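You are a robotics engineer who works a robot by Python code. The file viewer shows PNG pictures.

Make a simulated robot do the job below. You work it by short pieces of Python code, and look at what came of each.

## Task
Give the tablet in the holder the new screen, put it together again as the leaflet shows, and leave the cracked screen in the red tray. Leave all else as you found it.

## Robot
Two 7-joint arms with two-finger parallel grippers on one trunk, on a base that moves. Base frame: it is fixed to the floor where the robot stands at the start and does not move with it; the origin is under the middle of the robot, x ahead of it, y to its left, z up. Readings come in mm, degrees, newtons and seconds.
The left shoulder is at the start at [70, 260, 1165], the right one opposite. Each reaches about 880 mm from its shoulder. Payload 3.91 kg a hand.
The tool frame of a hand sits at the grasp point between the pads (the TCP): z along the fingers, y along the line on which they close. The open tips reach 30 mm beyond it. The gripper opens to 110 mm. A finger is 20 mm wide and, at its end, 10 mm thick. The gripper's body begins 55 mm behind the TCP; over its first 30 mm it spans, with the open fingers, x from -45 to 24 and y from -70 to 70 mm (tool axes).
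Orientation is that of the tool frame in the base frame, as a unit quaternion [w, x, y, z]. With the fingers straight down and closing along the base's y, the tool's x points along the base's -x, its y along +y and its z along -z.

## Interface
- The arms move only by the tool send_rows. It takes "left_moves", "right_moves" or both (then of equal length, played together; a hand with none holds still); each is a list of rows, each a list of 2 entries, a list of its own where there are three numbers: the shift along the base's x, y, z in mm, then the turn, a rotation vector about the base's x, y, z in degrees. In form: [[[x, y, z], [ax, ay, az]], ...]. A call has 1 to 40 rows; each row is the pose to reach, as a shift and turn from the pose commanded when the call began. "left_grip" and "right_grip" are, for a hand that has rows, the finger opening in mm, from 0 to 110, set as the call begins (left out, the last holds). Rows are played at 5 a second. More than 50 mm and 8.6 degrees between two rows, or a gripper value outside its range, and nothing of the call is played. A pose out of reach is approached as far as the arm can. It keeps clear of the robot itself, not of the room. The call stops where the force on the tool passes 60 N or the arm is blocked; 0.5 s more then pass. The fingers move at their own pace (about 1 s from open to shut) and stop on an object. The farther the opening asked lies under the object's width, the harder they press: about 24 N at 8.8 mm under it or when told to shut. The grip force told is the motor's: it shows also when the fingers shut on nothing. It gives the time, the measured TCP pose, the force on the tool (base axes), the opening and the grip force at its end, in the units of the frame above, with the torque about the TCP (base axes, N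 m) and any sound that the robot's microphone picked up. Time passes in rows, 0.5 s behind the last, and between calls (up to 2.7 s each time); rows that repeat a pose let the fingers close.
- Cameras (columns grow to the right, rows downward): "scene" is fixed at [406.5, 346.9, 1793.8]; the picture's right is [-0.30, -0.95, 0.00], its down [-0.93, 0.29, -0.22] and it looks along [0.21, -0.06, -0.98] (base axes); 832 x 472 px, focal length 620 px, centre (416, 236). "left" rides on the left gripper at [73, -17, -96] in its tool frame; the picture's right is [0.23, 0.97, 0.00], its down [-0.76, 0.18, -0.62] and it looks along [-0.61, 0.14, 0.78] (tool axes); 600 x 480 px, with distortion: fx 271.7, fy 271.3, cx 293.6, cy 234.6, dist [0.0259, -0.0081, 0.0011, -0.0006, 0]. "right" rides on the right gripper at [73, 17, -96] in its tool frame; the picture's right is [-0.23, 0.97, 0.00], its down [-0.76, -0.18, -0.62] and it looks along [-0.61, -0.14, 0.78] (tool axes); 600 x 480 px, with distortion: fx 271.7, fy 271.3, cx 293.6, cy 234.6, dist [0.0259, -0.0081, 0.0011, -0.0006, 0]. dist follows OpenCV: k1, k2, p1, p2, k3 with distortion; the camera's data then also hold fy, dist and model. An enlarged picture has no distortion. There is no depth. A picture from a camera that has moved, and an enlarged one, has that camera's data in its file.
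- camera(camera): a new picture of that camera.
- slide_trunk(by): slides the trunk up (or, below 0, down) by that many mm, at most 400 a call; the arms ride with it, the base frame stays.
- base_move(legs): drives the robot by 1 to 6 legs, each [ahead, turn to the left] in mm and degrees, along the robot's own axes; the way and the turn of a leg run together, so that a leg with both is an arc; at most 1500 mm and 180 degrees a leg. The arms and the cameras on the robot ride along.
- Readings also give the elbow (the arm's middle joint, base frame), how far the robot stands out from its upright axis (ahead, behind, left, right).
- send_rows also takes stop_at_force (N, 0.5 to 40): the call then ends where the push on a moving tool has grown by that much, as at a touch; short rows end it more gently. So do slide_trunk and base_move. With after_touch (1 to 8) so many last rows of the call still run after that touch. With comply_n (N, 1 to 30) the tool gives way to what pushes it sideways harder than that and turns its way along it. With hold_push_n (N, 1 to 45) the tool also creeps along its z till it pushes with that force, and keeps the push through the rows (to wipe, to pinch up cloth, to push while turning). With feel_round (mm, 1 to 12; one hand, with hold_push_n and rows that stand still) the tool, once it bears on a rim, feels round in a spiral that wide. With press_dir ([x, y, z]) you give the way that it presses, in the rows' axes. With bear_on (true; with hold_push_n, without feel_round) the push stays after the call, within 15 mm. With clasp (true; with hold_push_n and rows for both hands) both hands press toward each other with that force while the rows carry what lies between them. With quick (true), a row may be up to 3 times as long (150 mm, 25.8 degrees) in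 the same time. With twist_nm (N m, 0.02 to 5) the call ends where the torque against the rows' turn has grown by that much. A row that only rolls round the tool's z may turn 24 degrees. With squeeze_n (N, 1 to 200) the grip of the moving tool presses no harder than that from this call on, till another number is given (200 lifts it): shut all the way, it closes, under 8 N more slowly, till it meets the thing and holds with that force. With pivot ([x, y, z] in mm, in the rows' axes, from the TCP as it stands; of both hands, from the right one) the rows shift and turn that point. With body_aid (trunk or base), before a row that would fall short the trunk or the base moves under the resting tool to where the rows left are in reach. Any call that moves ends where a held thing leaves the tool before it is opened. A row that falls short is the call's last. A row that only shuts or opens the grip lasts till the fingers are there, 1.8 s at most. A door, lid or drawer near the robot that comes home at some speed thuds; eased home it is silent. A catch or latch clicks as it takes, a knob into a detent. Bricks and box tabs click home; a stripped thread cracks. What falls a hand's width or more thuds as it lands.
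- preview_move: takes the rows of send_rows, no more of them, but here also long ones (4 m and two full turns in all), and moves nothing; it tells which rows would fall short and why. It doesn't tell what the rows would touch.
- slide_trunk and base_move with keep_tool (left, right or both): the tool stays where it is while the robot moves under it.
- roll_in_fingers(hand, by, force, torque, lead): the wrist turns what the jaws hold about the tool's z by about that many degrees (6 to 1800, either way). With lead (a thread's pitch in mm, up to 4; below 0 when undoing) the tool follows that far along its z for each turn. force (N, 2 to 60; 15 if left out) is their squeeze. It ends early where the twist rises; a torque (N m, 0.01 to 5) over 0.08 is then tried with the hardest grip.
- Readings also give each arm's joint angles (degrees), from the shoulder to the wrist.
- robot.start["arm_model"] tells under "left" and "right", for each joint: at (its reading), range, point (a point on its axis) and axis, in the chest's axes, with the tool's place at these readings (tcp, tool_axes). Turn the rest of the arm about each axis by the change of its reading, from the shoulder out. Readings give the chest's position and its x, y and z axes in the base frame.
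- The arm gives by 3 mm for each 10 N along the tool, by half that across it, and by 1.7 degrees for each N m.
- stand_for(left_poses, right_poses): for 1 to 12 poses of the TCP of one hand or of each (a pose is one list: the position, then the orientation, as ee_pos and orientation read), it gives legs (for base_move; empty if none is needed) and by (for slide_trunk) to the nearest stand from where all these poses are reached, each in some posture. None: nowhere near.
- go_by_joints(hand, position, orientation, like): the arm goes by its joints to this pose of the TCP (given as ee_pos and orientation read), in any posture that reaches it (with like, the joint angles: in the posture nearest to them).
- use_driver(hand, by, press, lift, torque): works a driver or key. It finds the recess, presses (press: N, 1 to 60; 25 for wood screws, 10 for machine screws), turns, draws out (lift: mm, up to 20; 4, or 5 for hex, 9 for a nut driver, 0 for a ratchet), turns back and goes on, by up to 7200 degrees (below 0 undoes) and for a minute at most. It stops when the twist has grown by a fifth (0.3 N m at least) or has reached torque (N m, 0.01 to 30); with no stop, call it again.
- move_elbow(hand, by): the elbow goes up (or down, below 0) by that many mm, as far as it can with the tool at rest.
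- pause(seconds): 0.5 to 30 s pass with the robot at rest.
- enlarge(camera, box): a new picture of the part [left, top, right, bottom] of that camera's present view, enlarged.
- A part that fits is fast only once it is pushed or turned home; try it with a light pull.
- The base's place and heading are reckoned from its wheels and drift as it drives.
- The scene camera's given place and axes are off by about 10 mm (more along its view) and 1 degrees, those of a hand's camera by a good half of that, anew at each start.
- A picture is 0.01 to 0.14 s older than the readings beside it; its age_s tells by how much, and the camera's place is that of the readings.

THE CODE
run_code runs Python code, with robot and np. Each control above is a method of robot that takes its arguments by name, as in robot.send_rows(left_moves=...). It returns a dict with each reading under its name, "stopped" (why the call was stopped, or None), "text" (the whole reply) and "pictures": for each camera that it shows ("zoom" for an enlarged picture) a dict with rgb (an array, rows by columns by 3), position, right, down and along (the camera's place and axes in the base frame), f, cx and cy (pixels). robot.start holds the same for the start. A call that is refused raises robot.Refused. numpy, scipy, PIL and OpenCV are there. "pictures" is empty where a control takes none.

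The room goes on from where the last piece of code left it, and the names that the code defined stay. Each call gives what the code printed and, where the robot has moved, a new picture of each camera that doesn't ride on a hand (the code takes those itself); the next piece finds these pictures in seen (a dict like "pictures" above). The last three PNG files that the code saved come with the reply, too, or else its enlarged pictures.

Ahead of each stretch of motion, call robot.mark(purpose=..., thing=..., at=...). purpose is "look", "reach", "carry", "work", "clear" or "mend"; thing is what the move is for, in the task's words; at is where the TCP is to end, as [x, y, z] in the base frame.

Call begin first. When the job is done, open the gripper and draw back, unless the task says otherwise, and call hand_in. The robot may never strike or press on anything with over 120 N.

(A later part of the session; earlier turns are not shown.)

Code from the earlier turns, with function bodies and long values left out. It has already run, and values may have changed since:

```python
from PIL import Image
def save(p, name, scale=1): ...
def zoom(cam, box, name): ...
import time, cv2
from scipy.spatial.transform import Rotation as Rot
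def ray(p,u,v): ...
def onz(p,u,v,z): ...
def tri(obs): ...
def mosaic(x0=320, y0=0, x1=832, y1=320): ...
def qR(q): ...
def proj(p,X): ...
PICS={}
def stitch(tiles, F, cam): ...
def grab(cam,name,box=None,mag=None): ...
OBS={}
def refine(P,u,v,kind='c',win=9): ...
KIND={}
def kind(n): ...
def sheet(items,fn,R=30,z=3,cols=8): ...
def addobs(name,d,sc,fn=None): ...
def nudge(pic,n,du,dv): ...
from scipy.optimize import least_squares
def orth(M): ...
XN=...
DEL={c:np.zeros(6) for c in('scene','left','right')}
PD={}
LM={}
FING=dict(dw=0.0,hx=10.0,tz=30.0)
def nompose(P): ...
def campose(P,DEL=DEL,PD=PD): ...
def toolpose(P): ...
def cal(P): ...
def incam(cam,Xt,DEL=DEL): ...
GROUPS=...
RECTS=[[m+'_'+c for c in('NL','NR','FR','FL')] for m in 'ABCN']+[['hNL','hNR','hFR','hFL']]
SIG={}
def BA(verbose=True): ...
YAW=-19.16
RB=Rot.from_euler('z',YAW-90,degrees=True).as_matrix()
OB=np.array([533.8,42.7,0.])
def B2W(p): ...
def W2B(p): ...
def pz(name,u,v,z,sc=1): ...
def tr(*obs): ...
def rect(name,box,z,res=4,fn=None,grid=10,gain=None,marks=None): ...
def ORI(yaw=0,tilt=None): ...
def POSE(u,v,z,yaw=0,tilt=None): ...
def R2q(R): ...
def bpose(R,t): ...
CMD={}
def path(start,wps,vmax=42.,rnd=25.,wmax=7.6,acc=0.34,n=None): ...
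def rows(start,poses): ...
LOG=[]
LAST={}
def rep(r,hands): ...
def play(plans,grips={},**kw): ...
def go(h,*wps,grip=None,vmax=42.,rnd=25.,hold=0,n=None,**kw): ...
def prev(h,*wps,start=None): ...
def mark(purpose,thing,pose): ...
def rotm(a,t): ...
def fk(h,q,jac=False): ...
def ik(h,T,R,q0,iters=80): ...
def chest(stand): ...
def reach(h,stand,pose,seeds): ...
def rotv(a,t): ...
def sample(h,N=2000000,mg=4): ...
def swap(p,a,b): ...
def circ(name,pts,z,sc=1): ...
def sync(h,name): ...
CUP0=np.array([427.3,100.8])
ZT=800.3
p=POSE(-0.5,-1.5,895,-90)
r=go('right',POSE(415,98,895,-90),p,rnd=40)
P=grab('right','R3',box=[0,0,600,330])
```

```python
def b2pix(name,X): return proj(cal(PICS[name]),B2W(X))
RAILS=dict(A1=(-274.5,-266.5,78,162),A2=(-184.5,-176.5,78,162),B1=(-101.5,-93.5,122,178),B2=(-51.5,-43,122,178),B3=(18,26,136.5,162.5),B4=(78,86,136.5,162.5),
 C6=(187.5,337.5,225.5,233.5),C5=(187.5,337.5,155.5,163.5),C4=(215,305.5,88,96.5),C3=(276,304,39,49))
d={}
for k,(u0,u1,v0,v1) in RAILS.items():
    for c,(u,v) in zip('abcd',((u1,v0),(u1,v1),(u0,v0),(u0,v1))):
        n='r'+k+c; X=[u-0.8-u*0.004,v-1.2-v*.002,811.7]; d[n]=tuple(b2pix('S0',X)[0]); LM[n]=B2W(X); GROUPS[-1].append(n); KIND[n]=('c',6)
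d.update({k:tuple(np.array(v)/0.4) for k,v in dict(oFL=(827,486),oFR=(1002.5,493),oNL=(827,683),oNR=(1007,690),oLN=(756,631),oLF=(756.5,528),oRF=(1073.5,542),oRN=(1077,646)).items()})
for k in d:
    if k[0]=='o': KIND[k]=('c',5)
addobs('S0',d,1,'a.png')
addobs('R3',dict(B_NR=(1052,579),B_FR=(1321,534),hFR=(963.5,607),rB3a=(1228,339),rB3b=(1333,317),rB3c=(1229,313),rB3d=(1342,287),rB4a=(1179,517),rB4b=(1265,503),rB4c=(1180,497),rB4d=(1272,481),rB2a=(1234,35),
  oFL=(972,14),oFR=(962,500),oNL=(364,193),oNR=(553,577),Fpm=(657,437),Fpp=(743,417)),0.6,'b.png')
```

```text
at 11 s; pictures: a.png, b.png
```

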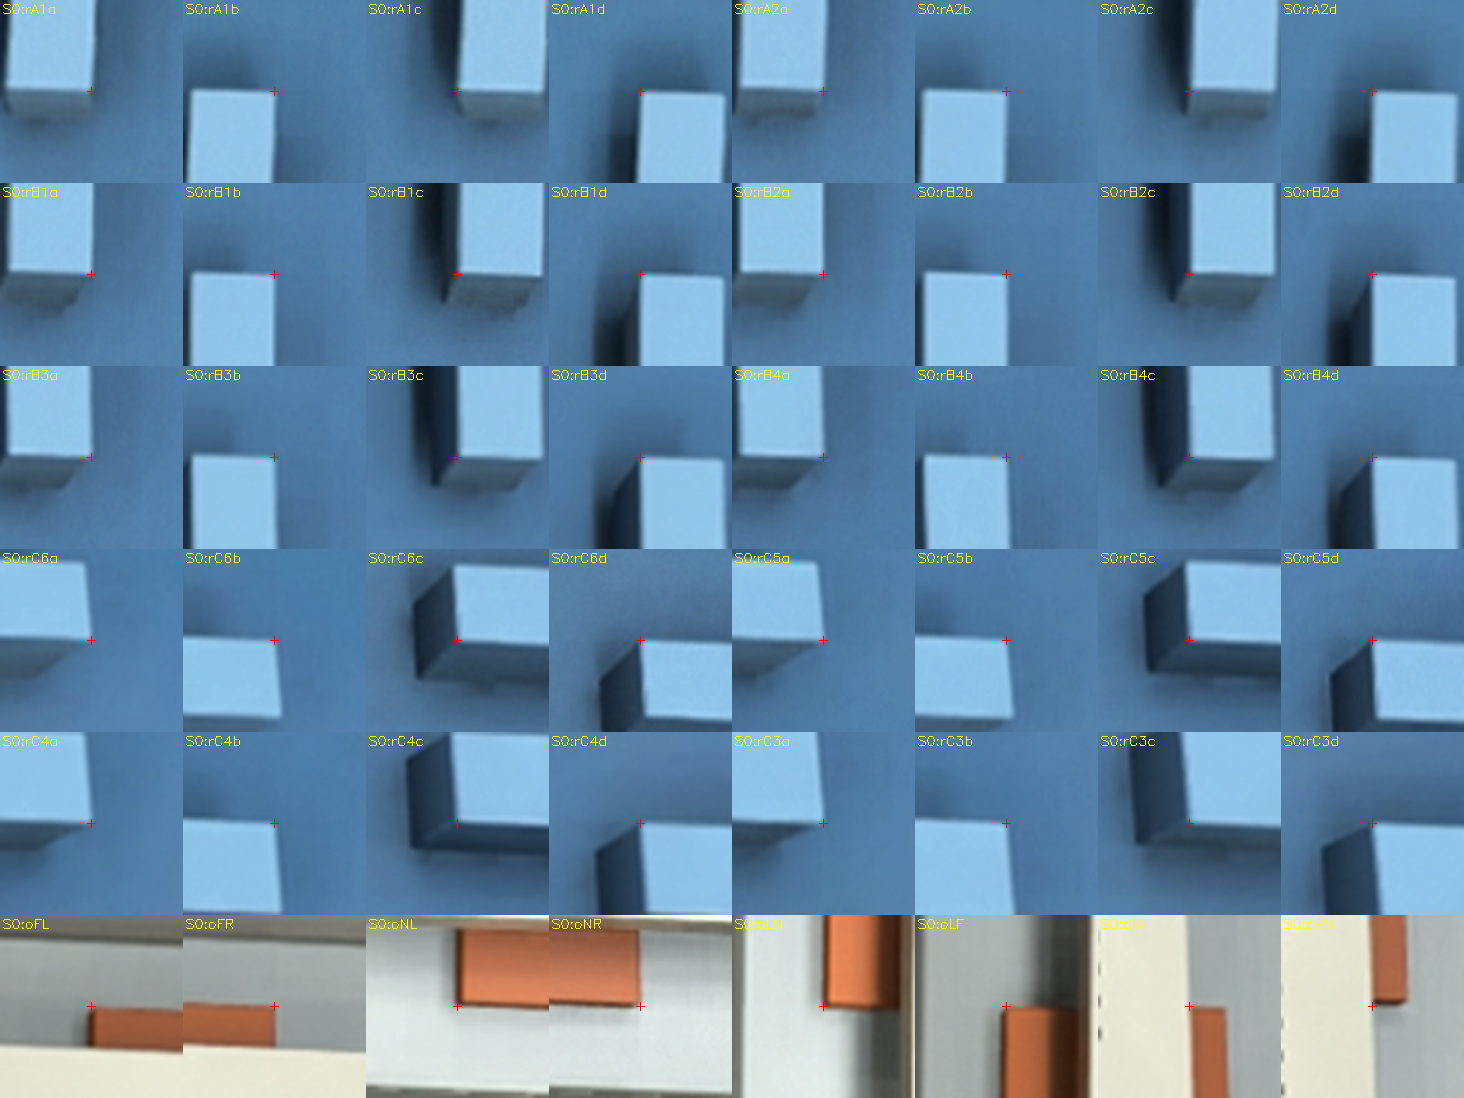

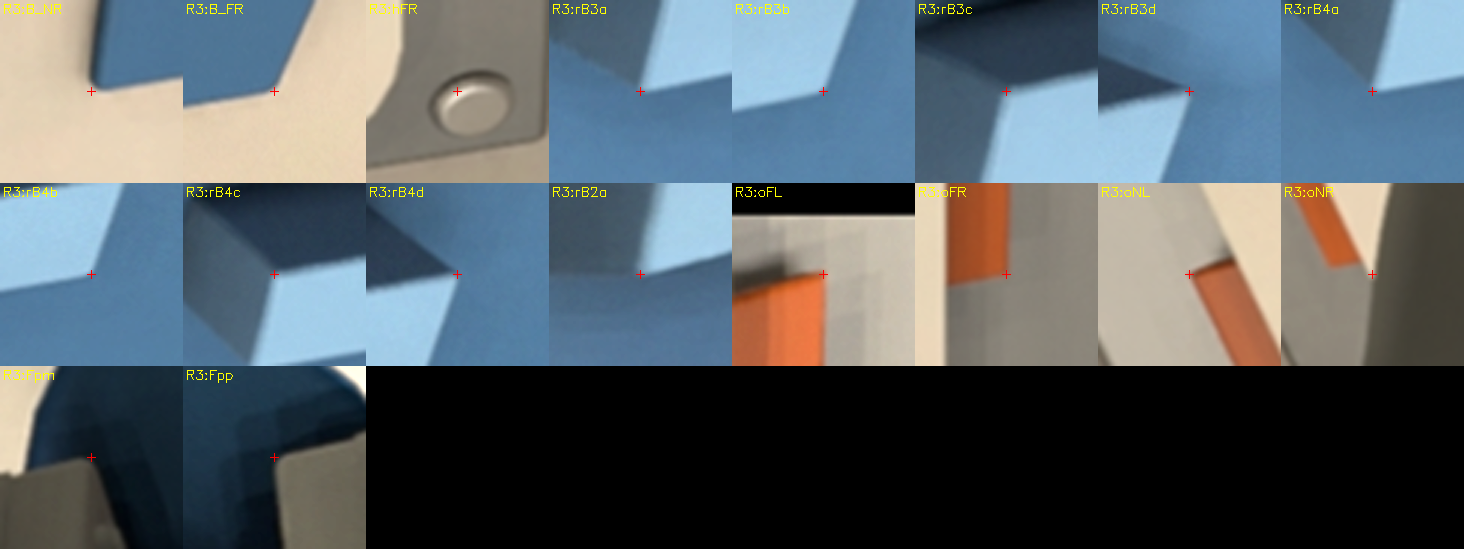

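```python
nudge('R3','hFR',16,14); nudge('R3','oNR',-42,-7); nudge('S0','oNL',2,-4); nudge('S0','oNR',0,-4); nudge('S0','oFL',2,2)
for k in('oRF','oRN'): del OBS[('S0',k)]
GROUPS.append(['oFL','oFR','oNL','oNR','oLN','oLF'])
for p in('R3',):
    for k in('Fpm','Fpp'): SIG[(p,k)]=6
PSIG={}
def BA(verbose=True,show=3):
    keys=list(OBS); names=sorted({n for _,n in keys if n[0]!='F'}); allp=sorted({p for p,_ in keys}); pics=[p for p in allp if PICS[p]['cam']!='scene']
    for n in names:
        if n not in LM:
            ob=[(cal(PICS[p]),*OBS[(p,m)]) for p,m in OBS if m==n]
            LM[n]=tri(ob)[0] if len(ob)>1 else onz(*ob[0],812)
    cams=['scene','left','right']; ni={n:i for i,n in enumerate(names)}; pi={p:i for i,p in enumerate(allp)}
    x0=np.concatenate([DEL[c] for c in cams]+[PD.get(p,np.zeros(6)) for p in pics]+[LM[n] for n in names]+[[FING['dw'],FING['hx'],FING['tz']]])
    NR=np.array([nompose(PICS[p])[0] for p in allp]);NT=np.array([nompose(PICS[p])[1] for p in allp]); ci=np.array([cams.index(PICS[p]['cam']) for p in allp]); hp=[pi[p] for p in pics]
    isF=np.array([n[0]=='F' for _,n in keys]); kp=np.array([pi[p] for p,_ in keys]); kn=np.array([ni.get(n,0) for _,n in keys])
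    UV=np.array([OBS[k] for k in keys]); FF=np.array([PICS[p]['f'] for p,_ in keys]); CC=np.array([[PICS[p]['cx'],PICS[p]['cy']] for p,_ in keys])
    SG=np.array([SIG.get(k,3. if k[1][0]=='F' else 1.) for k in keys])
    fk_=[k for k in keys if k[1][0]=='F']; sx=np.array([1 if n[1]=='p' else -1 for _,n in fk_]); sy=np.array([1 if n[2]=='p' else -1 for _,n in fk_]); fw=np.array([PICS[p]['w'] for p,_ in fk_])
    XR=np.array([np.eye(3),XN['left'][0],XN['right'][0]]);XT=np.array([np.zeros(3),XN['left'][1],XN['right'][1]])
    G=[[ni[n] for n in g if n in ni] for g in GROUPS]; RC=np.array([[ni[n] for n in g] for g in RECTS]); o=18+6*len(pics)
    PS=np.array([PSIG.get(p,[.4,.4,.4,.1,.1,.1]) for p in pics])
    def res(x,full=False):
        D=x[:18].reshape(3,6);E=np.zeros((len(allp),6));E[hp]=x[18:o].reshape(-1,6);L=x[o:-3].reshape(-1,3);F=x[-3:]
        DR=Rot.from_rotvec(np.radians(D[:,3:])).as_matrix(); R=Rot.from_rotvec(np.radians(E[:,3:])).as_matrix()@NR
        T=NT+E[:,:3]+np.einsum('nij,nj->ni',R,D[ci,:3]); R=R@DR[ci]
        HR=XR@DR;HT=XT+np.einsum('nij,nj->ni',XR,D[:,:3])
        X=L[kn].copy();Rk=R[kp];Tk=T[kp]
        X[isF]=np.c_[F[1]*sx,(fw/2+F[0])*sy,np.full(len(sx),F[2])];Rk[isF]=HR[ci[kp[isF]]];Tk[isF]=HT[ci[kp[isF]]]
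        c=np.einsum('ni,nij->nj',X-Tk,Rk); e=c[:,:2]/c[:,2:]*FF[:,None]+CC-UV
        if full: return e
        a,b,c_,d=[L[RC[:,i],:2] for i in range(4)]
        return np.concatenate([(e/SG[:,None]).ravel(),D[0]/[8,8,12,.8,.8,.8],(D[1:]/[4,4,6,.5,.5,.5]).ravel(),(E[hp]/PS).ravel()]+[(L[g,2]-L[g,2].mean())/.15 for g in G]+
            [((a+c_-b-d)/.25).ravel(),(np.linalg.norm(a-c_,axis=1)-np.linalg.norm(b-d,axis=1))/.25,(L[:,2]-810)/300,[F[0],(F[1]-10)/.7,(F[2]-30)/.5]])
    s=least_squares(res,x0,loss='soft_l1',f_scale=1.5,x_scale='jac',max_nfev=40); x=s.x
    for i,c in enumerate(cams): DEL[c]=x[6*i:6*i+6]
    for i,p in enumerate(pics): PD[p]=x[18+6*i:24+6*i]
    for i,n in enumerate(names): LM[n]=x[o+3*i:o+3*i+3]
    FING.update(dw=x[-3],hx=x[-2],tz=x[-1]); raw=res(x,True)
    if verbose:
        C=np.sqrt(np.diag(np.linalg.pinv(s.jac.T@s.jac)))
        for i,c in enumerate(DEL): print(c,DEL[c].round(2),'+-',C[6*i:6*i+6].round(2))
        for p in pics[-show:]: print(p,PD[p].round(2),bpose(*toolpose(PICS[p])))
        print({k:round(float(v),2) for k,v in FING.items()},'rms',np.sqrt(np.mean(np.square(raw))).round(2))
        print([(k,e.round(1).tolist()) for k,e in zip(keys,raw) if np.hypot(*e)>2.5])
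t=time.time();BA();print(time.time()-t)
for n in ['A_NL','C_NR','C_NL','hNL','hNR','hFL','hFR','s1','s4','r1a','r1c','r2b','oFL','oFR','oNL','oNR','oLN','N_NL','N_FR']: print(n,W2B(LM[n]))
for z in(822,824,826): print(z,'far edge',pz('R3',951,100,z,.6),pz('R3',950,550,z,.6),'near',pz('R3',330,100,z,.6),pz('R3',520,490,z,.6),'scene far',pz('S0',900,494,z,.4),'near',pz('S0',900,673,z,.4))
```

```text
scene [-5.33 -6.85 -3.03 -0.26  0.25 -0.63] +- [1.8  1.95 1.5  0.11 0.1  0.07]
left [-0.08  2.98 -5.11 -0.56 -0.38 -0.18] +- [0.46 0.59 0.96 0.17 0.14 0.11]
right [-2.63 -0.74  4.45 -0.01 -0.27  0.54] +- [0.31 0.45 0.8  0.12 0.1  0.08]
R1 [ 0.04 -0.01 -0.38  0.   -0.01  0.  ] [409.67 101.69 926.3  -89.93  -0.07   0.19]
R2 [-0.  0. -0.  0. -0.  0.] [427.15 101.24 839.81 -89.92  -0.05   0.09]
R3 [ 0.01 -0.2   0.19 -0.04  0.01  0.  ] [  0.91  -2.59 893.95 -89.88  -0.06   0.04]
{'dw': 1.36, 'hx': 10.03, 'tz': 30.03} rms 3.35
[(('R0', 'Fpm'), [-2.1, -1.9]), (('L0', 'Fmp'), [-2.6, -0.2]), (('R1', 'Fpm'), [-3.8, -1.2]), (('R1', 'Fmm'), [-2.1, 1.6]), (('R1', 'Fpp'), [3.6, -1.7]), (('R2', 'Fpm'), [15.5, 12.4]), (('R2', 'Fmm'), [0.1, -32.2]), (('R2', 'Fpp'), [-37.2, 24.1]), (('R3', 'Fpm'), [-3.8, -0.5]), (('R3', 'Fpp'), [4.1, -1.5])]
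2.0258874893188477
A_NL [-310.72  -94.61  802.12]
C_NR [373.11 -87.27 802.14]
C_NL [143.61 -87.12 802.11]
hNL [-110.87  -71.8   813.34]
hNR [108.74 -71.99 813.37]
hFL [-110.73   68.07  813.35]
hFR [108.85  67.91 813.34]
s1 [163.73  42.82 813.12]
s4 [223.63  42.72 813.12]
r1a [358.12 -71.61 812.52]
r1c [158.64 -71.5  812.5 ]
r2b [358.36 -10.95 812.51]
oFL [-60.82  66.08 815.38]
oFR [ 59.09  66.03 815.38]
oNL [-61.   -69.76 815.36]
oNR [ 58.86 -69.83 815.39]
oLN [-109.21  -38.03  815.38]
N_NL [-303.62  -76.93  816.52]
N_FR [-148.21   23.16  816.54]
822 far edge [-47.97  60.18 822.  ] [ 72.87  60.32 822.  ] near [-78.   -64.11 822.  ] [ 19.6  -63.72 822.  ] scene far [-12.62  60.09 822.  ] near [-13.76 -62.71 822.  ]
824 far edge [-48.24  59.58 824.  ] [ 71.13  59.72 824.  ] near [-77.91 -63.2  824.  ] [ 18.5  -62.81 824.  ] scene far [-13.11  59.53 824.  ] near [-14.25 -63.02 824.  ]
826 far edge [-48.51  58.98 826.  ] [ 69.38  59.12 826.  ] near [-77.81 -62.28 826.  ] [ 17.41 -61.9  826.  ] scene far [-13.6   58.97 826.  ] near [-14.73 -63.33 826.  ]
at 11 s; pictures: none, as the robot has not moved
```

```python
for k in [k for k in OBS if k[0]=='R2']: del OBS[k]
PD.pop('R2',None)
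BA()
for n in ['C_NR','hNL','hNR','hFL','hFR','s1','r1a','r1c','r2b','oFL','oNL','N_NL','N_FR']: print(n,W2B(LM[n]))
for z in(822,823,824): print(z,'far edge',pz('R3',951,100,z,.6),'near',pz('R3',330,100,z,.6),pz('R3',520,490,z,.6),'scene far',pz('S0',900,494,z,.4),'near',pz('S0',900,673,z,.4),'L',pz('S0',767.5,580,z,.4),'R',pz('S0',1070.5,590,z,.4))
```

```text
scene [-5.25 -7.01 -1.98 -0.27  0.26 -0.6 ] +- [1.8  1.95 1.5  0.11 0.1  0.07]
left [ 0.06  2.96 -3.86 -0.5  -0.45 -0.17] +- [0.46 0.58 0.95 0.17 0.14 0.11]
right [-2.54 -0.87  5.31  0.01 -0.29  0.56] +- [0.3  0.45 0.8  0.12 0.1  0.08]
R0 [-0.1   0.16 -0.02  0.05  0.03 -0.  ] [ 181.08 -174.83 1033.56   19.17    0.06    0.06]
R1 [ 0.05  0.05 -0.43  0.02 -0.01 -0.  ] [409.58 101.67 926.23 -89.94  -0.07   0.2 ]
R3 [ 0.15 -0.15  0.19 -0.04 -0.01  0.01] [  0.79  -2.43 893.93 -89.88  -0.04   0.05]
{'dw': 0.91, 'hx': 9.81, 'tz': 30.02} rms 0.35
[]
C_NR [373.23 -87.3  801.34]
hNL [-110.67  -71.54  812.55]
hNR [108.89 -71.87 812.58]
hFL [-110.44   68.29  812.56]
hFR [109.09  67.99 812.54]
s1 [163.95  42.89 812.31]
r1a [358.25 -71.62 811.74]
r1c [158.79 -71.41 811.72]
r2b [358.53 -10.97 811.73]
oFL [-60.55  66.24 814.64]
oNL [-60.79 -69.58 814.62]
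N_NL [-303.41  -76.56  815.61]
N_FR [-147.93   23.44  815.64]
822 far edge [-47.8  60.1 822. ] near [-77.74 -63.6  822.  ] [ 19.37 -63.22 822.  ] scene far [-12.56  60.03 822.  ] near [-13.77 -62.64 822.  ] L [-102.01   -3.53  822.  ] R [101.12  -1.65 822.  ]
823 far edge [-47.93  59.8  823.  ] near [-77.7  -63.14 823.  ] [ 18.82 -62.77 823.  ] scene far [-12.81  59.75 823.  ] near [-14.01 -62.8  823.  ] L [-102.16   -3.75  823.  ] R [100.76  -1.87 823.  ]
824 far edge [-48.07  59.5  824.  ] near [-77.65 -62.69 824.  ] [ 18.28 -62.31 824.  ] scene far [-13.05  59.47 824.  ] near [-14.26 -62.95 824.  ] L [-102.32   -3.96  824.  ] R [100.4   -2.08 824.  ]
at 11 s; pictures: none, as the robot has not moved
```

```python
def reframe():
    global YAW,RB,OB
    H=np.array([LM[n] for n in('hNL','hNR','hFR','hFL')]); OB=np.r_[H.mean(0)[:2],0]
    e=(LM['C_FL']-LM['C_NL']+LM['C_FR']-LM['C_NR']+LM['A_FL']-LM['A_NL']+LM['A_FR']-LM['A_NR']); g=(H[1]-H[0]+H[2]-H[3]+LM['r1a']-LM['r1c']+LM['r2b']-LM['r2d'])
    y1=np.degrees(np.arctan2(e[1],e[0])); y2=np.degrees(np.arctan2(g[1],g[0]))+90; YAW=(y1+y2)/2
    RB=Rot.from_euler('z',YAW-90,degrees=True).as_matrix(); print('frame',OB,y1,y2)
reframe()
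def sync(h,name):
    R,t=toolpose(PICS[name]); CMD[h]=(t,R)
sync('right','R3')
def here(h='right',name='tmp'):
    p=robot.camera(camera=h)['pictures'][h]; p['cam']=h; p['name']=name; PICS[name]=p; PD.pop(name,None)
    b=bpose(*toolpose(p)); print('cam says',b); return b
p=POSE(0,0,858,-90); mark('work','suction cup on the back cover',p)
r=go('right',POSE(0,0,868,-90),vmax=20)
r=go('right',p,vmax=2,stop_at_force=9)
here()
```

```text
frame [532.37  44.03   0.  ] -19.23661052145995 -19.23592553021578
right at [ -1.29   0.43 867.3  -89.82  -0.09   0.07] cmd [  0.   0. 868. -90.  -0.   0.] F [ 0.9 -0.4  0.2] T [-0.    0.04 -0.02] w 16.4 gf 23.5
 t 12.3 stopped: None ["right joints allow a turn about the tool's z of: [250.0, -120.0]"]
right at [ -1.25   0.33 861.9  -89.82   0.07   0.09] cmd [ -1.25   0.33 861.9  -90.    -0.     0.  ] F [-0.4  0.1  0.2] T [-0.01 -0.03 -0.02] w 16.4 gf 23.4
 t 14.4 stopped: stopped in row 7 (right hand): the force on the tool changed by as much as was asked; the commanded pose now lies on the row's line, as far along as the tool got ["right joints allow a turn about the tool's z of: [250.0, -120.0]", "stopped in row 7 (right hand): the force on the tool changed by as much as was asked; the commanded pose now lies on the row's line, as far along as the tool got"]
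cam says [ -0.59   0.41 863.46 -89.87  -0.04   0.12]
at 14 s; pictures: scene
```

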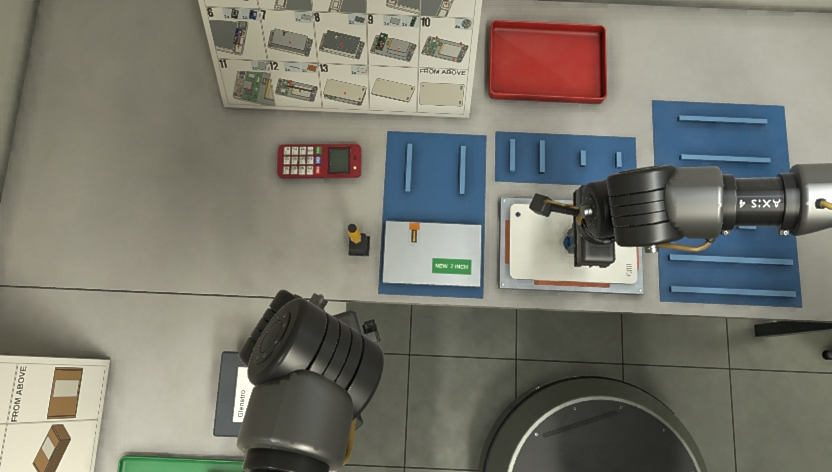

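```python
def campos(h):
    p=robot.camera(camera=h)['pictures'][h]; p['cam']=h; p['name']='now'; PICS['now']=p
    return toolpose(p)
def rep(r,hands):
    LAST.update(r)
    for h in hands:
        m=bpose(*campos(h))
        print(h,'at',m.round(2),'cmd',bpose(CMD[h][1],CMD[h][0]).round(2),'F',(np.array(r[h+'_ft_force'])@RB).round(1),'T',(np.array(r[h+'_ft_torque'])@RB).round(2),'w',r[h+'_grip_width'],'gf',r[h+'_gripper_force'])
    std=('clock','left_','right_','trunk travel','robot x','stands out','chest ','right joints allow','left joints allow','stopped in')
    ex=[l for l in r['text'].split('\n') if not l.startswith(std)]
    print('  t',r.get('clock'),'stopped:',(r['stopped'] or '')[:110],ex)
def play(plans,grips={},**kw):
    N=max(len(p) for p in plans.values()); a={}
    for h,p in plans.items():
        p=list(p)+[p[-1]]*(N-len(p)); a[h+'_moves']=rows(CMD[h],p)
        if grips.get(h) is not None: a[h+'_grip']=grips[h]
    r=robot.send_rows(**a,**kw); LOG.append((a,kw,{k:v for k,v in r.items() if k!='pictures'}))
    for h,p in plans.items():
        if r['stopped'] or 'hold_push_n' in kw or 'comply_n' in kw:
            R,t=campos(h); same=np.degrees(Rot.from_matrix(p[-1][1]@CMD[h][1].T).magnitude())<0.05
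            CMD[h]=(t,CMD[h][1] if same else R)
        else: CMD[h]=p[-1]
    rep(r,plans); return r
def rel(h,du=0,dv=0,dz=0,dyaw=0):
    return (CMD[h][0]+RB@np.array([du,dv,dz],float),Rot.from_euler('z',dyaw,degrees=True).as_matrix()@CMD[h][1])
CMD['right']=(campos('right')[1],CMD['right'][1])
mark('work','back cover',rel('right',dz=12))
r=go('right',rel('right',dz=3),vmax=1.5,hold=2)
```

```text
right at [ -1.07   0.96 863.87 -89.84   0.06   0.09] cmd [ -0.59   0.41 866.46 -90.    -0.     0.  ] F [-0.8 -0.3 -2.6] T [-0.02  0.03  0.  ] w 16.4 gf 23.8
  t 15.7 stopped:  []
at 16 s; pictures: scene
```

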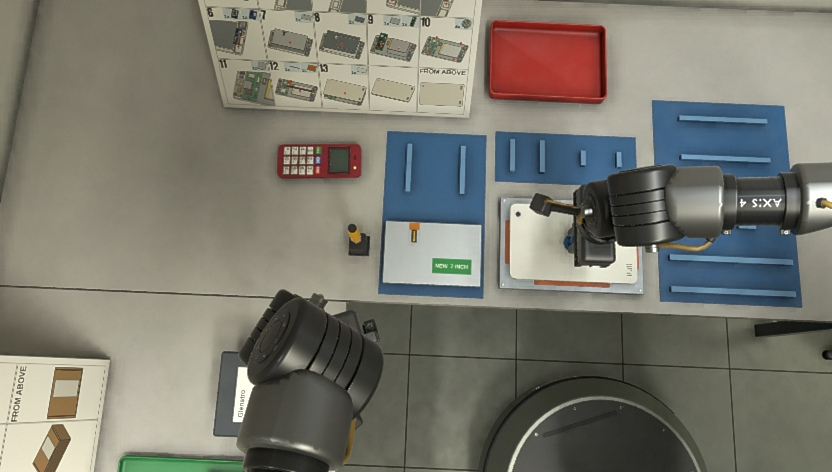

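```python
r=go('right',rel('right',dz=12),vmax=2,stop_at_force=25)
P=robot.camera(camera='right')['pictures']['right']; save(P,'a.png',1.5)
```

```text
right at [ -1.08   0.5  877.1  -89.87  -0.13   0.11] cmd [ -0.59   0.41 878.46 -90.    -0.     0.  ] F [ 0.4  0.3 -3.3] T [-0.02  0.    0.02] w 16.4 gf 24.0
  t 17.5 stopped:  []
at 18 s; pictures: scene, a.png
```

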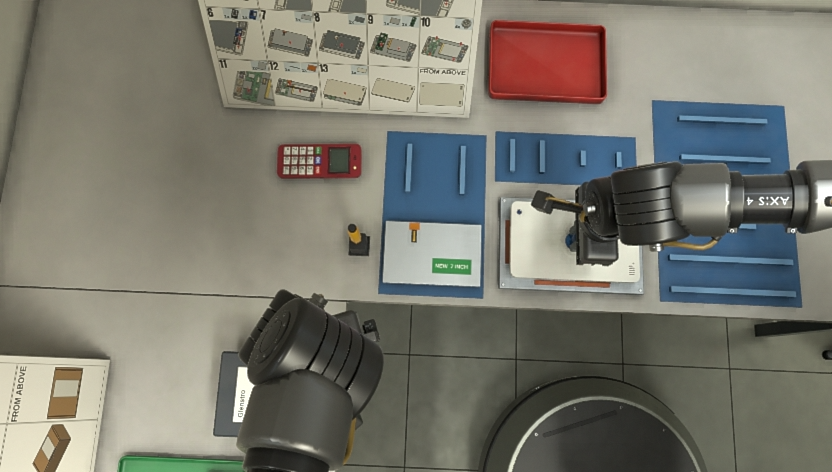

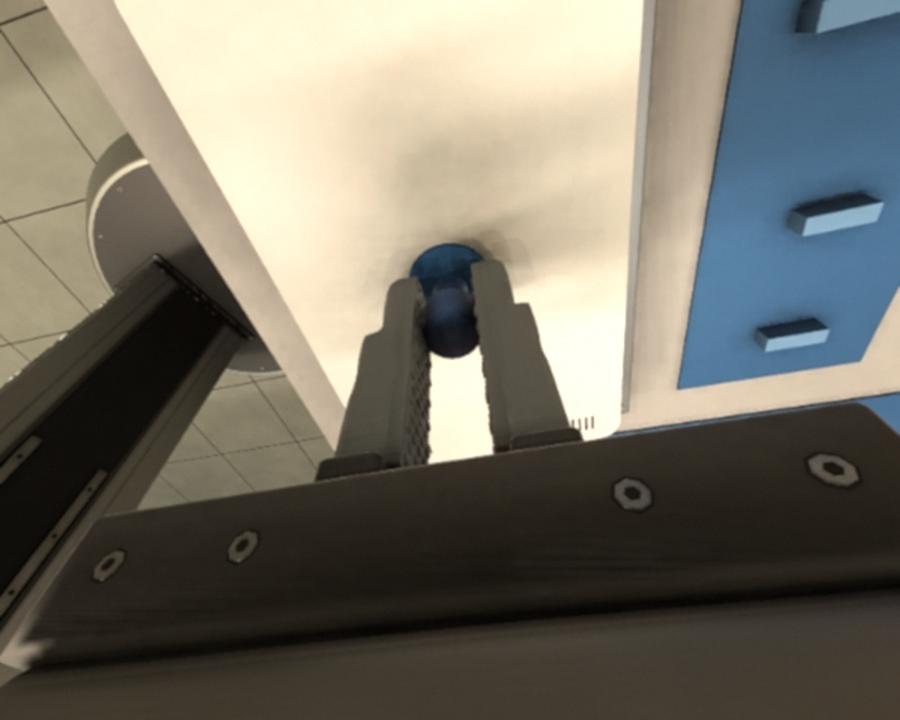

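```python
z=zoom('scene',[490,230,630,309],'a.png')
z=zoom('left',[0,20,120,200],'b.png')
```

```text
at 18 s; pictures: a.png, b.png
```

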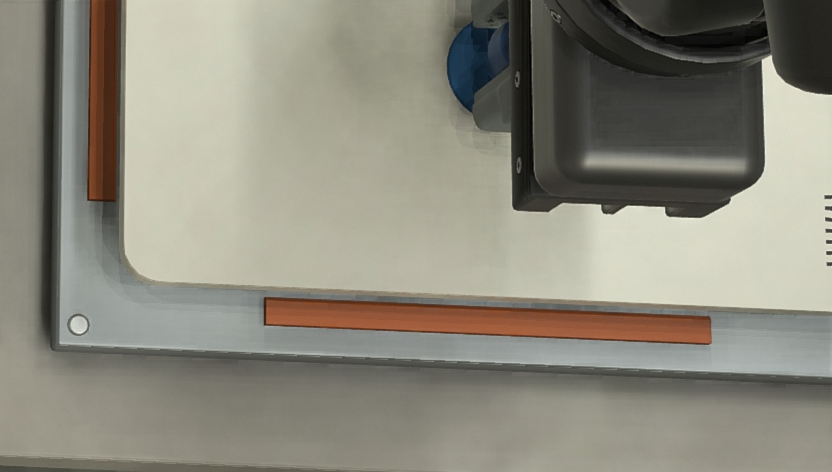

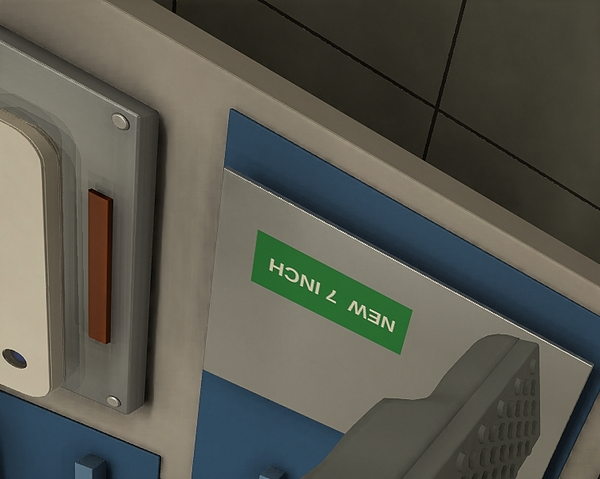

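```python
P=grab('left','L1',box=[0,30,100,200],mag=6); save(P,'a.png',1.2)
Image.fromarray(PICS['R0']['rgb'][720:1120,1240:1740]).resize((1250,1000),Image.LANCZOS).save('b.png')
Image.fromarray(PICS['L0']['rgb'][150:720,0:260]).resize((520,1140),Image.LANCZOS).save('c.png')
```

```text
at 18 s; pictures: a.png, b.png, c.png
```

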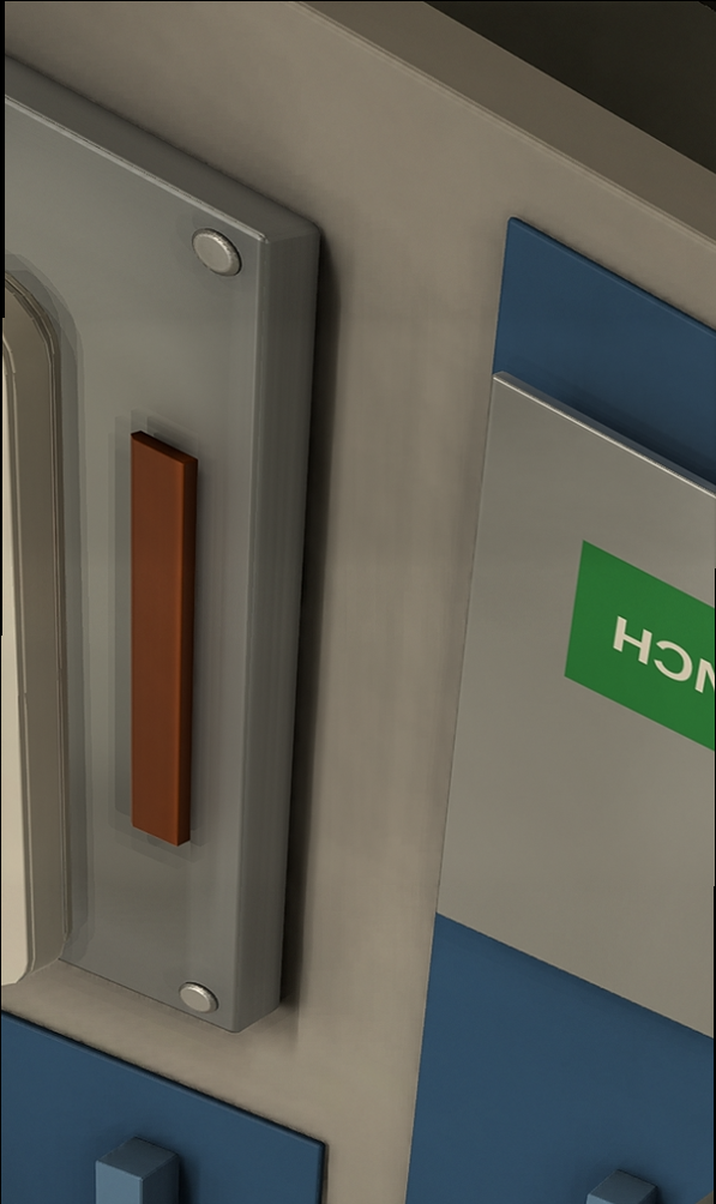

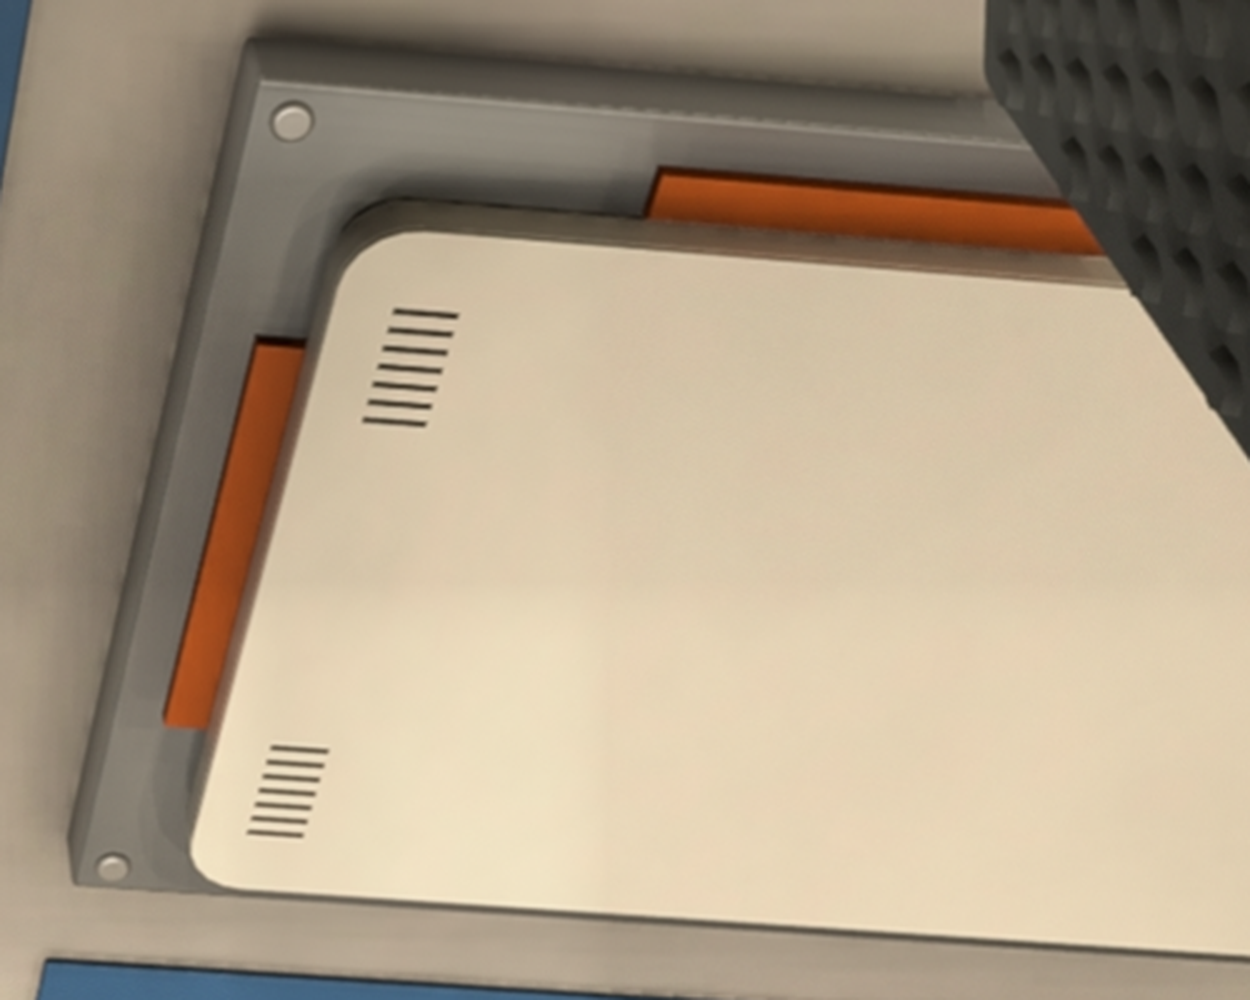

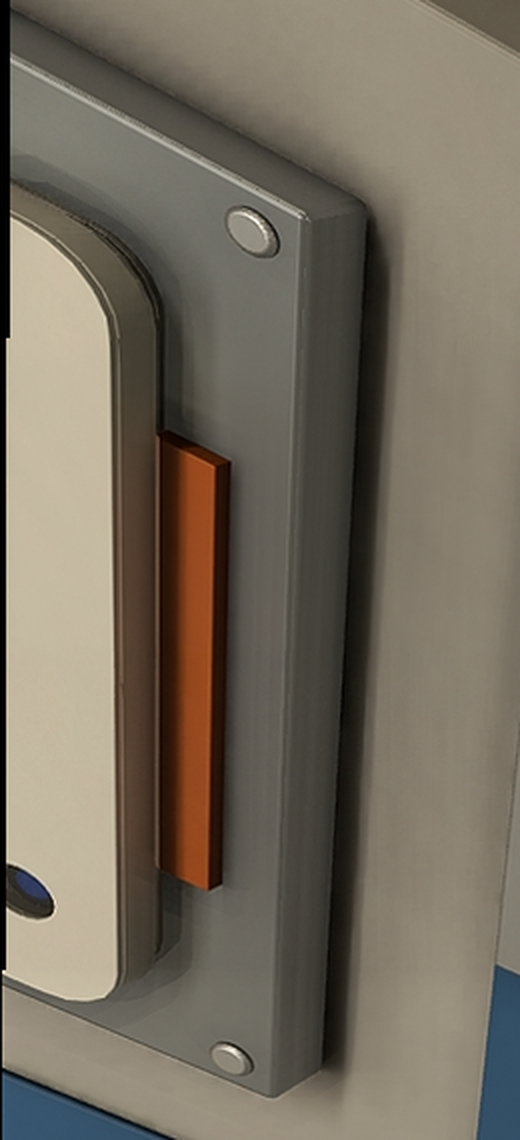

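```python
p=rel('right',du=0.3,dz=-16); mark('mend','tablet back into the holder',p)
r=go('right',rel('right',du=0.3,dz=-8),p,vmax=3,rnd=0,stop_at_force=5)
z=zoom('left',[0,20,120,200],'b.png')
def tippose(tip,yaw,tilt,off):
    R=ORI(yaw,tilt); return (B2W(tip)-R@np.array(off,float),R)
for yaw in(90,-90):
    a=tippose([-125,0,880],yaw,(0,-15),[10 if yaw==90 else -10,0,30]); b=tippose([-100,0,818],yaw,(0,-15),[10 if yaw==90 else -10,0,30])
    print(yaw,RB.T@a[1]); prev('left',a,b)
print(r['left_joint angles'])
```

```text
right at [ -1.04   0.76 863.81 -89.84  -0.17   0.03] cmd [ -0.29   0.41 862.46 -90.    -0.     0.  ] F [ 0.6  0.1 -2.2] T [-0.02 -0.03 -0.01] w 16.4 gf 24.2
  t 19.3 stopped:  []
90 [[ 0.97 -0.    0.26]
 [-0.   -1.   -0.  ]
 [ 0.26 -0.   -0.97]]
left hand would fall short: row 1, 2 (row 1: joint 1, 7 at its end (1 is at the shoulder); short by 186.0 mm and 42.0 degrees; another posture of the arm reaches the last pose; with body_aid the robot looks for a place from which the rows are in reach)
-90 [[-0.97  0.    0.26]
 [ 0.    1.   -0.  ]
 [-0.26 -0.   -0.97]]
left hand would fall short: row 1, 2 (row 1: joint 1, 2 at its end (1 is at the shoulder); short by 78.0 mm and 26.0 degrees; another posture of the arm reaches the last pose; with body_aid the robot looks for a place from which the rows are in reach)
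[-33.9, 134.4, 26.3, 107.5, -62.8, 28.9, 137.8]
at 19 s; pictures: scene, b.png
```

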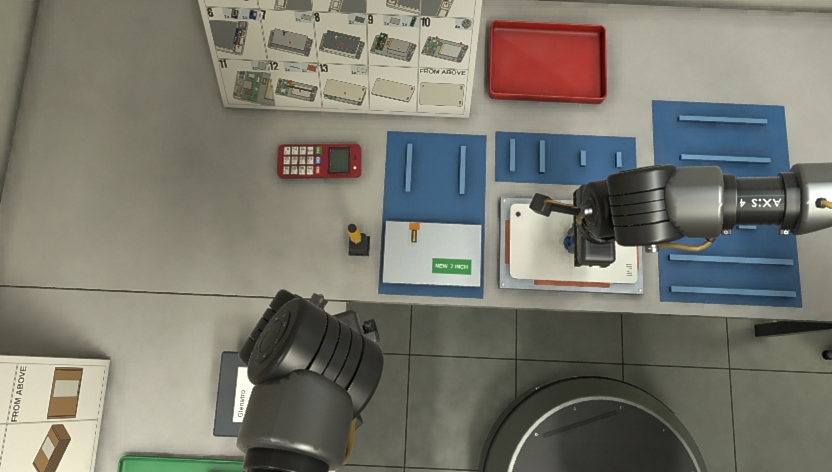

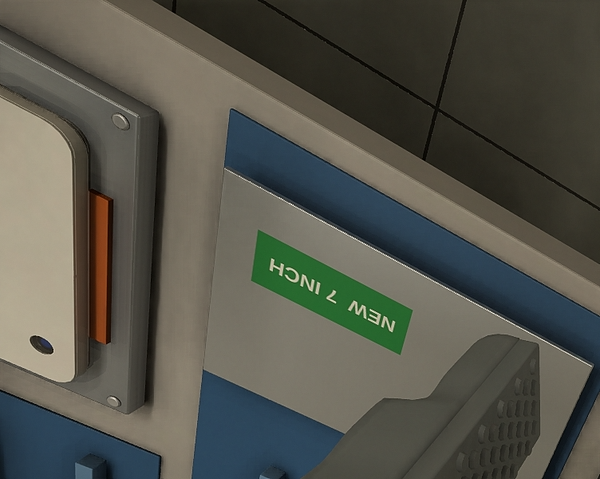

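```python
here('right')
CH=np.array([0,0,1164.4])
def iks(h,pose,seed,c=None,Rc=np.eye(3)):
    c=CH if c is None else c
    return ik(h,Rc.T@(pose[0]-c),Rc.T@pose[1],seed,150)
q0=np.array(LAST['left_joint angles'])
b=tippose([-100,0,818],-90,(0,-15),[-10,0,30]); print(bpose(b[1],b[0]))
for seed in([105,10,-120,85,-60,20,60],[110,30,-135,85,-50,20,60],[90,20,-100,85,-70,20,60]):
    print('final',iks('left',b,seed)[:2])
a=POSE(-215,-30,985,-90,(0,-15))
for seed in([105,10,-120,85,-60,20,60],[120,30,-135,85,-50,20,60]):
    q1,e,_=iks('left',a,seed); print(q1,e)
    for s in np.linspace(0,1,9):
        T,R,J,pt=fk('left',q0+(q1-q0)*s,True); print(round(s,2),W2B(T+CH).round(),(RB.T@R[:,2]).round(2),'elbow',W2B(pt[3]+CH).round())
```

```text
cam says [ -1.04   0.76 863.81 -89.84  -0.17   0.03]
[-117.42   -0.    844.39  -90.      0.    -15.  ]
final (array([  98.69,   20.8 , -121.87,   84.12,  -50.87,   21.37,   47.65]), np.float64(0.01590031394092824))
final (array([ 102.39,   18.69, -130.19,   85.47,  -42.53,   24.08,   51.93]), np.float64(0.06057956908032003))
final (array([  91.08,   23.28, -105.89,   81.16,  -65.17,   14.91,   40.5 ]), np.float64(0.004599228465591541))
[ 115.72   31.47 -123.92   86.74  -61.48   35.04   38.11] 0.0031511223749578956
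0.0 [-359. -191. 1041.] [ 0. -0. -1.] elbow [-356. -427. 1377.]
0.12 [-435. -268. 1044.] [ 0.07  0.13 -0.99] elbow [-381. -536. 1351.]
0.25 [-456. -315.  997.] [ 0.21  0.27 -0.94] elbow [-399. -605. 1282.]
0.38 [-429. -305.  931.] [ 0.39  0.37 -0.84] elbow [-414. -617. 1196.]
0.5 [-369. -248.  883.] [ 0.57  0.38 -0.73] elbow [-423. -573. 1125.]
0.62 [-295. -174.  871.] [ 0.69  0.29 -0.67] elbow [-424. -489. 1096.]
0.75 [-231. -110.  887.] [ 0.7   0.14 -0.7 ] elbow [-411. -393. 1120.]
0.88 [-200.  -64.  923.] [ 0.55  0.02 -0.83] elbow [-377. -314. 1192.]
1.0 [-215.  -30.  985.] [ 0.26  0.   -0.97] elbow [-320. -273. 1295.]
[ 120.8    28.72 -135.24   88.8   -49.7    38.79   43.43] 0.17941220307430594
0.0 [-359. -191. 1041.] [ 0. -0. -1.] elbow [-356. -427. 1377.]
0.12 [-434. -269. 1041.] [ 0.09  0.14 -0.99] elbow [-382. -539. 1349.]
0.25 [-449. -313.  988.] [ 0.25  0.29 -0.92] elbow [-400. -608. 1276.]
0.38 [-415. -296.  921.] [ 0.44  0.4  -0.81] elbow [-415. -616. 1188.]
0.5 [-347. -232.  876.] [ 0.62  0.4  -0.68] elbow [-424. -565. 1119.]
0.62 [-267. -159.  868.] [ 0.73  0.29 -0.62] elbow [-423. -476. 1095.]
0.75 [-203. -101.  886.] [ 0.73  0.12 -0.67] elbow [-407. -379. 1129.]
0.88 [-181.  -61.  920.] [ 0.57  0.01 -0.82] elbow [-368. -304. 1211.]
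1.0 [-215.  -30.  985.] [ 0.26  0.   -0.97] elbow [-306. -273. 1321.]
at 19 s; pictures: none, as the robot has not moved
```

```python
a=POSE(-215,-45,1020,-90,(0,-15))
q1,e,_=iks('left',a,[110,35,-115,86,-68,35,35]); print(q1,e)
mark('reach','tablet frame, to hold it down',a)
def byj(h,pose,like):
    r=robot.go_by_joints(hand=h,position=[float(x) for x in pose[0]],orientation=[float(x) for x in R2q(pose[1])],like=[float(x) for x in like])
    CMD[h]=pose; rep(r,[h]); print(r[h+'_joint angles'],r['chest position']); return r
try: r=byj('left',a,q1)
except robot.Refused as e: print('refused',e)
```

```text
[ 116.01   34.57 -114.92   88.35  -71.78   33.95   35.95] 0.030563504068696543
left at [-215.48  -46.09 1018.51  -90.05    0.09  -15.01] cmd [-215.  -45. 1020.  -90.    0.  -15.] F [-1.6 -0.5 -0.3] T [ 0.01  0.   -0.01] w 109.9 gf 0.1
  t 24.8 stopped:  []
[114.3, 35.1, -111.8, 88.0, -74.3, 32.5, 35.0] [-0.7, 0.6, 1165.4]
at 25 s; pictures: scene
```

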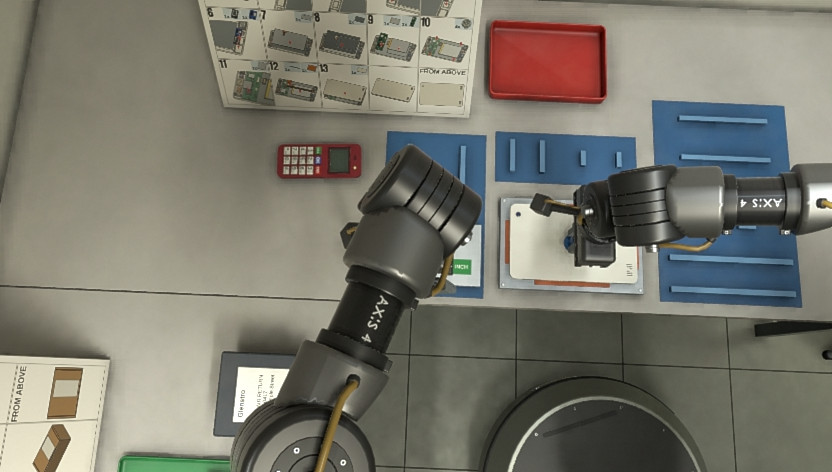

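```python
P=grab('left','L2',box=[0,0,600,330]); P['w']=LAST['left_grip_width']
def overlay(name,fn,sc=0.6):
    P=PICS[name]; im=cv2.resize(P['rgb'],None,fx=sc,fy=sc,interpolation=cv2.INTER_AREA); C=cal(P); H,W=im.shape[:2]
    for n,X in LM.items():
        if (X-C['position'])@C['along']<10: continue
        u,v=proj(C,X)[0]*sc
        if 0<u<W and 0<v<H: cv2.circle(im,(int(u),int(v)),3,(255,0,0),1); cv2.putText(im,n,(int(u)+3,int(v)-3),0,0.33,(255,255,0),1)
    Image.fromarray(im).save(fn)
overlay('L2','a.png')
```

```text
at 25 s; pictures: a.png
```

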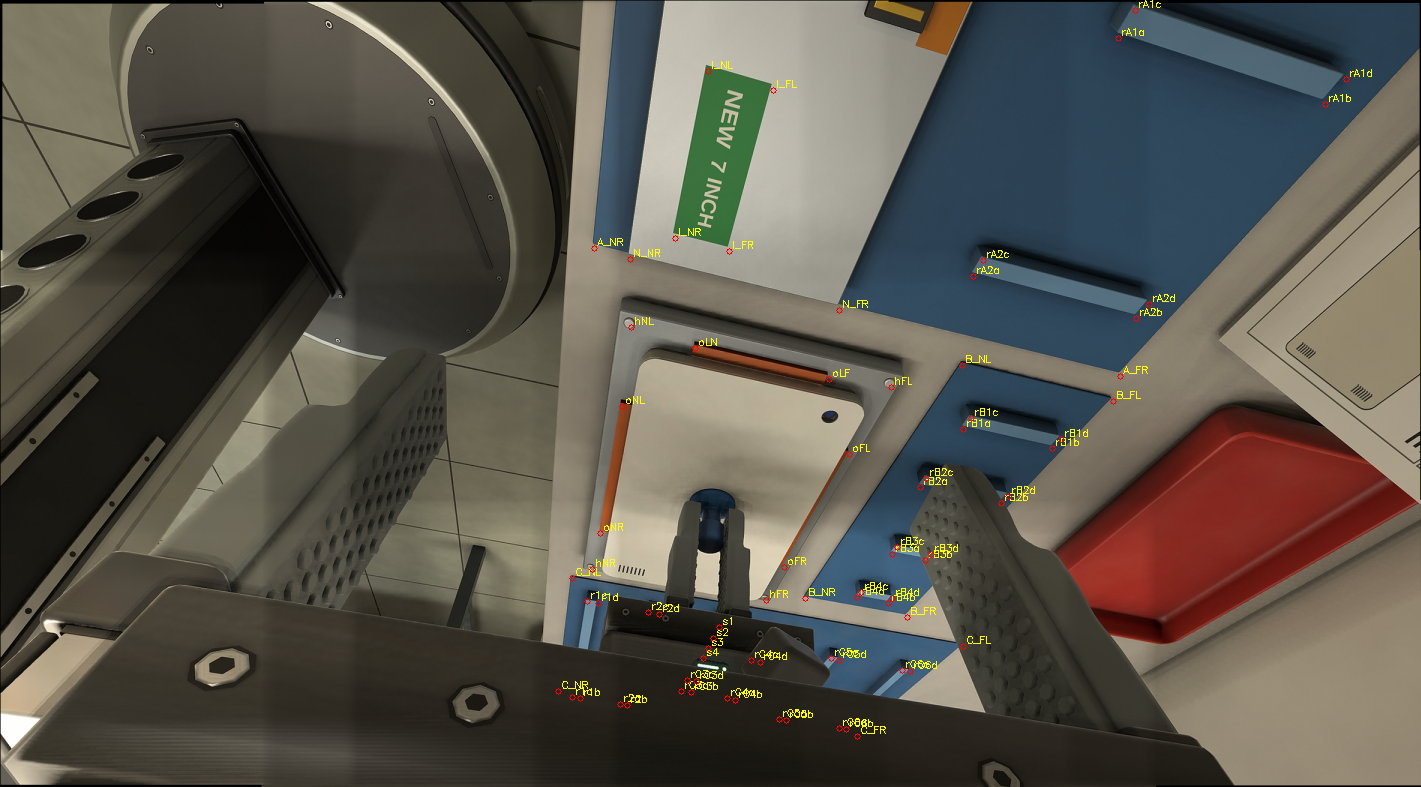

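```python
def pnp(name,obs,prior=(3,3,3,.5,.5,.5)):
    P=PICS[name]; X=np.array([LM[n] for n in obs]); UV=np.array([obs[n] for n in obs])
    def f(e):
        R,t=campose(P,DEL,{P['name']:e}); c=(X-t)@R
        return np.r_[(c[:,:2]/c[:,2:]*P['f']+[P['cx'],P['cy']]-UV).ravel(),e/np.array(prior)]
    s=least_squares(f,PD.get(P['name'],np.zeros(6)),loss='cauchy',f_scale=1.5); return s.x,f(s.x)[:-6].reshape(-1,2)
def match(name,names,seed=None,sc=0.6,fn=None,prior=(3,3,3,.5,.5,.5),tol=2.5,store=True):
    P=PICS[name]; H,W=P['rgb'].shape[:2]
    if seed: PD[name],_=pnp(name,{n:np.array(uv)/sc for n,uv in seed.items()},prior)
    for it in range(3):
        C=cal(P); obs={}
        for n in names:
            u,v=proj(C,LM[n])[0]
            if 8<u<W-8 and 8<v<H-8:
                k,w=kind(n)
                if k!='c':
                    dist=np.linalg.norm(LM[n]-C['position']); w=int(np.clip((3.6 if k=='b' else 2.0)*P['f']/dist+1,6,32))
                try:
                    q=refine(P,u,v,k,w)
                    if np.hypot(q[0]-u,q[1]-v)<12: obs[n]=q
                except Exception: pass
        PD[name],e=pnp(name,obs,prior)
    good={n:obs[n] for n,r_ in zip(obs,e) if np.hypot(*r_)<tol}
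    PD[name],e=pnp(name,good,prior)
    print(name,'good',len(good),'of',len(obs),'rms',np.sqrt((e**2).mean()).round(2),'delta',np.r_[RB.T@PD[name][:3],RB.T@PD[name][3:]].round(2),'tool',bpose(*toolpose(P)))
    if store:
        for k in [k for k in OBS if k[0]==name and k[1][0]!='F']: del OBS[k]
        for n in good: OBS[(name,n)]=good[n]
    if fn: sheet([(P,n,*good[n]) for n in good],fn)
def rl(*ks): return ['r'+k+c for k in ks for c in 'abcd']
match('L2',['l_NL','l_FL','l_NR','l_FR','A_NR','A_FR','N_FR','B_NL','B_FL','B_NR','B_FR','C_FL','C_NL','hNL','hFL','oLN','oLF','oNL','oNR','oFL','oFR']+rl('A1','A2','B1','B4')+['rB2a','rB3a','rB3c'],
  seed=dict(l_NL=(707,65),l_FL=(772,84),l_FR=(728,246),A_NR=(593,245),A_FR=(1118,372),B_FL=(1110,397),C_FL=(961,643),C_NL=(571,576),rA1b=(1324,98)),fn='a.png')
BA()
reframe()
for n in ['C_NR','hNL','hNR','hFL','hFR','s1','r1a','r1c','r2b','oFL','oNL','oLN','oLF','N_NL','N_FR']: print(n,W2B(LM[n]))
```

```text
L2 good 30 of 39 rms 0.59 delta [1.39 0.81 1.83 0.04 0.   0.12] tool [-214.13  -45.03 1020.34  -89.94    0.16  -15.01]
scene [-6.41 -6.82 -1.23 -0.28  0.31 -0.62] +- [1.71 1.82 1.4  0.1  0.1  0.06]
left [-0.05  2.95 -3.39 -0.49 -0.37 -0.16] +- [0.35 0.49 0.8  0.11 0.1  0.09]
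right [-2.57 -1.11  5.94  0.01 -0.28  0.57] +- [0.28 0.45 0.75 0.12 0.09 0.08]
R0 [-0.24  0.22  0.01  0.04  0.08  0.  ] [ 182.11 -173.02 1033.54   19.25    0.02    0.04]
R1 [ 0.07  0.08 -0.6   0.02 -0.02 -0.  ] [410.18 104.03 926.05 -89.86  -0.06   0.21]
R3 [ 0.23  0.11 -0.08 -0.01 -0.03  0.  ] [  1.25  -0.65 893.61 -89.81  -0.03   0.09]
{'dw': 0.75, 'hx': 9.79, 'tz': 30.18} rms 0.41
[(('L0', 'Fmp'), [-2.7, -1.7])]
frame [532.36  44.19   0.  ] -19.228648848149167 -19.216833070727404
C_NR [374.44 -85.08 800.35]
hNL [-109.87  -69.95  811.5 ]
hNR [109.86 -69.95 811.52]
hFL [-109.85   69.94  811.49]
hFR [109.86  69.96 811.48]
s1 [164.81  44.92 811.29]
r1a [359.41 -69.4  810.82]
r1c [159.76 -69.46 810.81]
r2b [359.61  -8.73 810.81]
oFL [-59.84  68.17 813.23]
oNL [-59.97 -68.   813.18]
oLN [-108.26  -36.14  813.21]
oLF [-107.9    36.19  813.21]
N_NL [-302.68  -75.2   814.55]
N_FR [-147.37   25.07  814.52]
at 25 s; pictures: a.png
```

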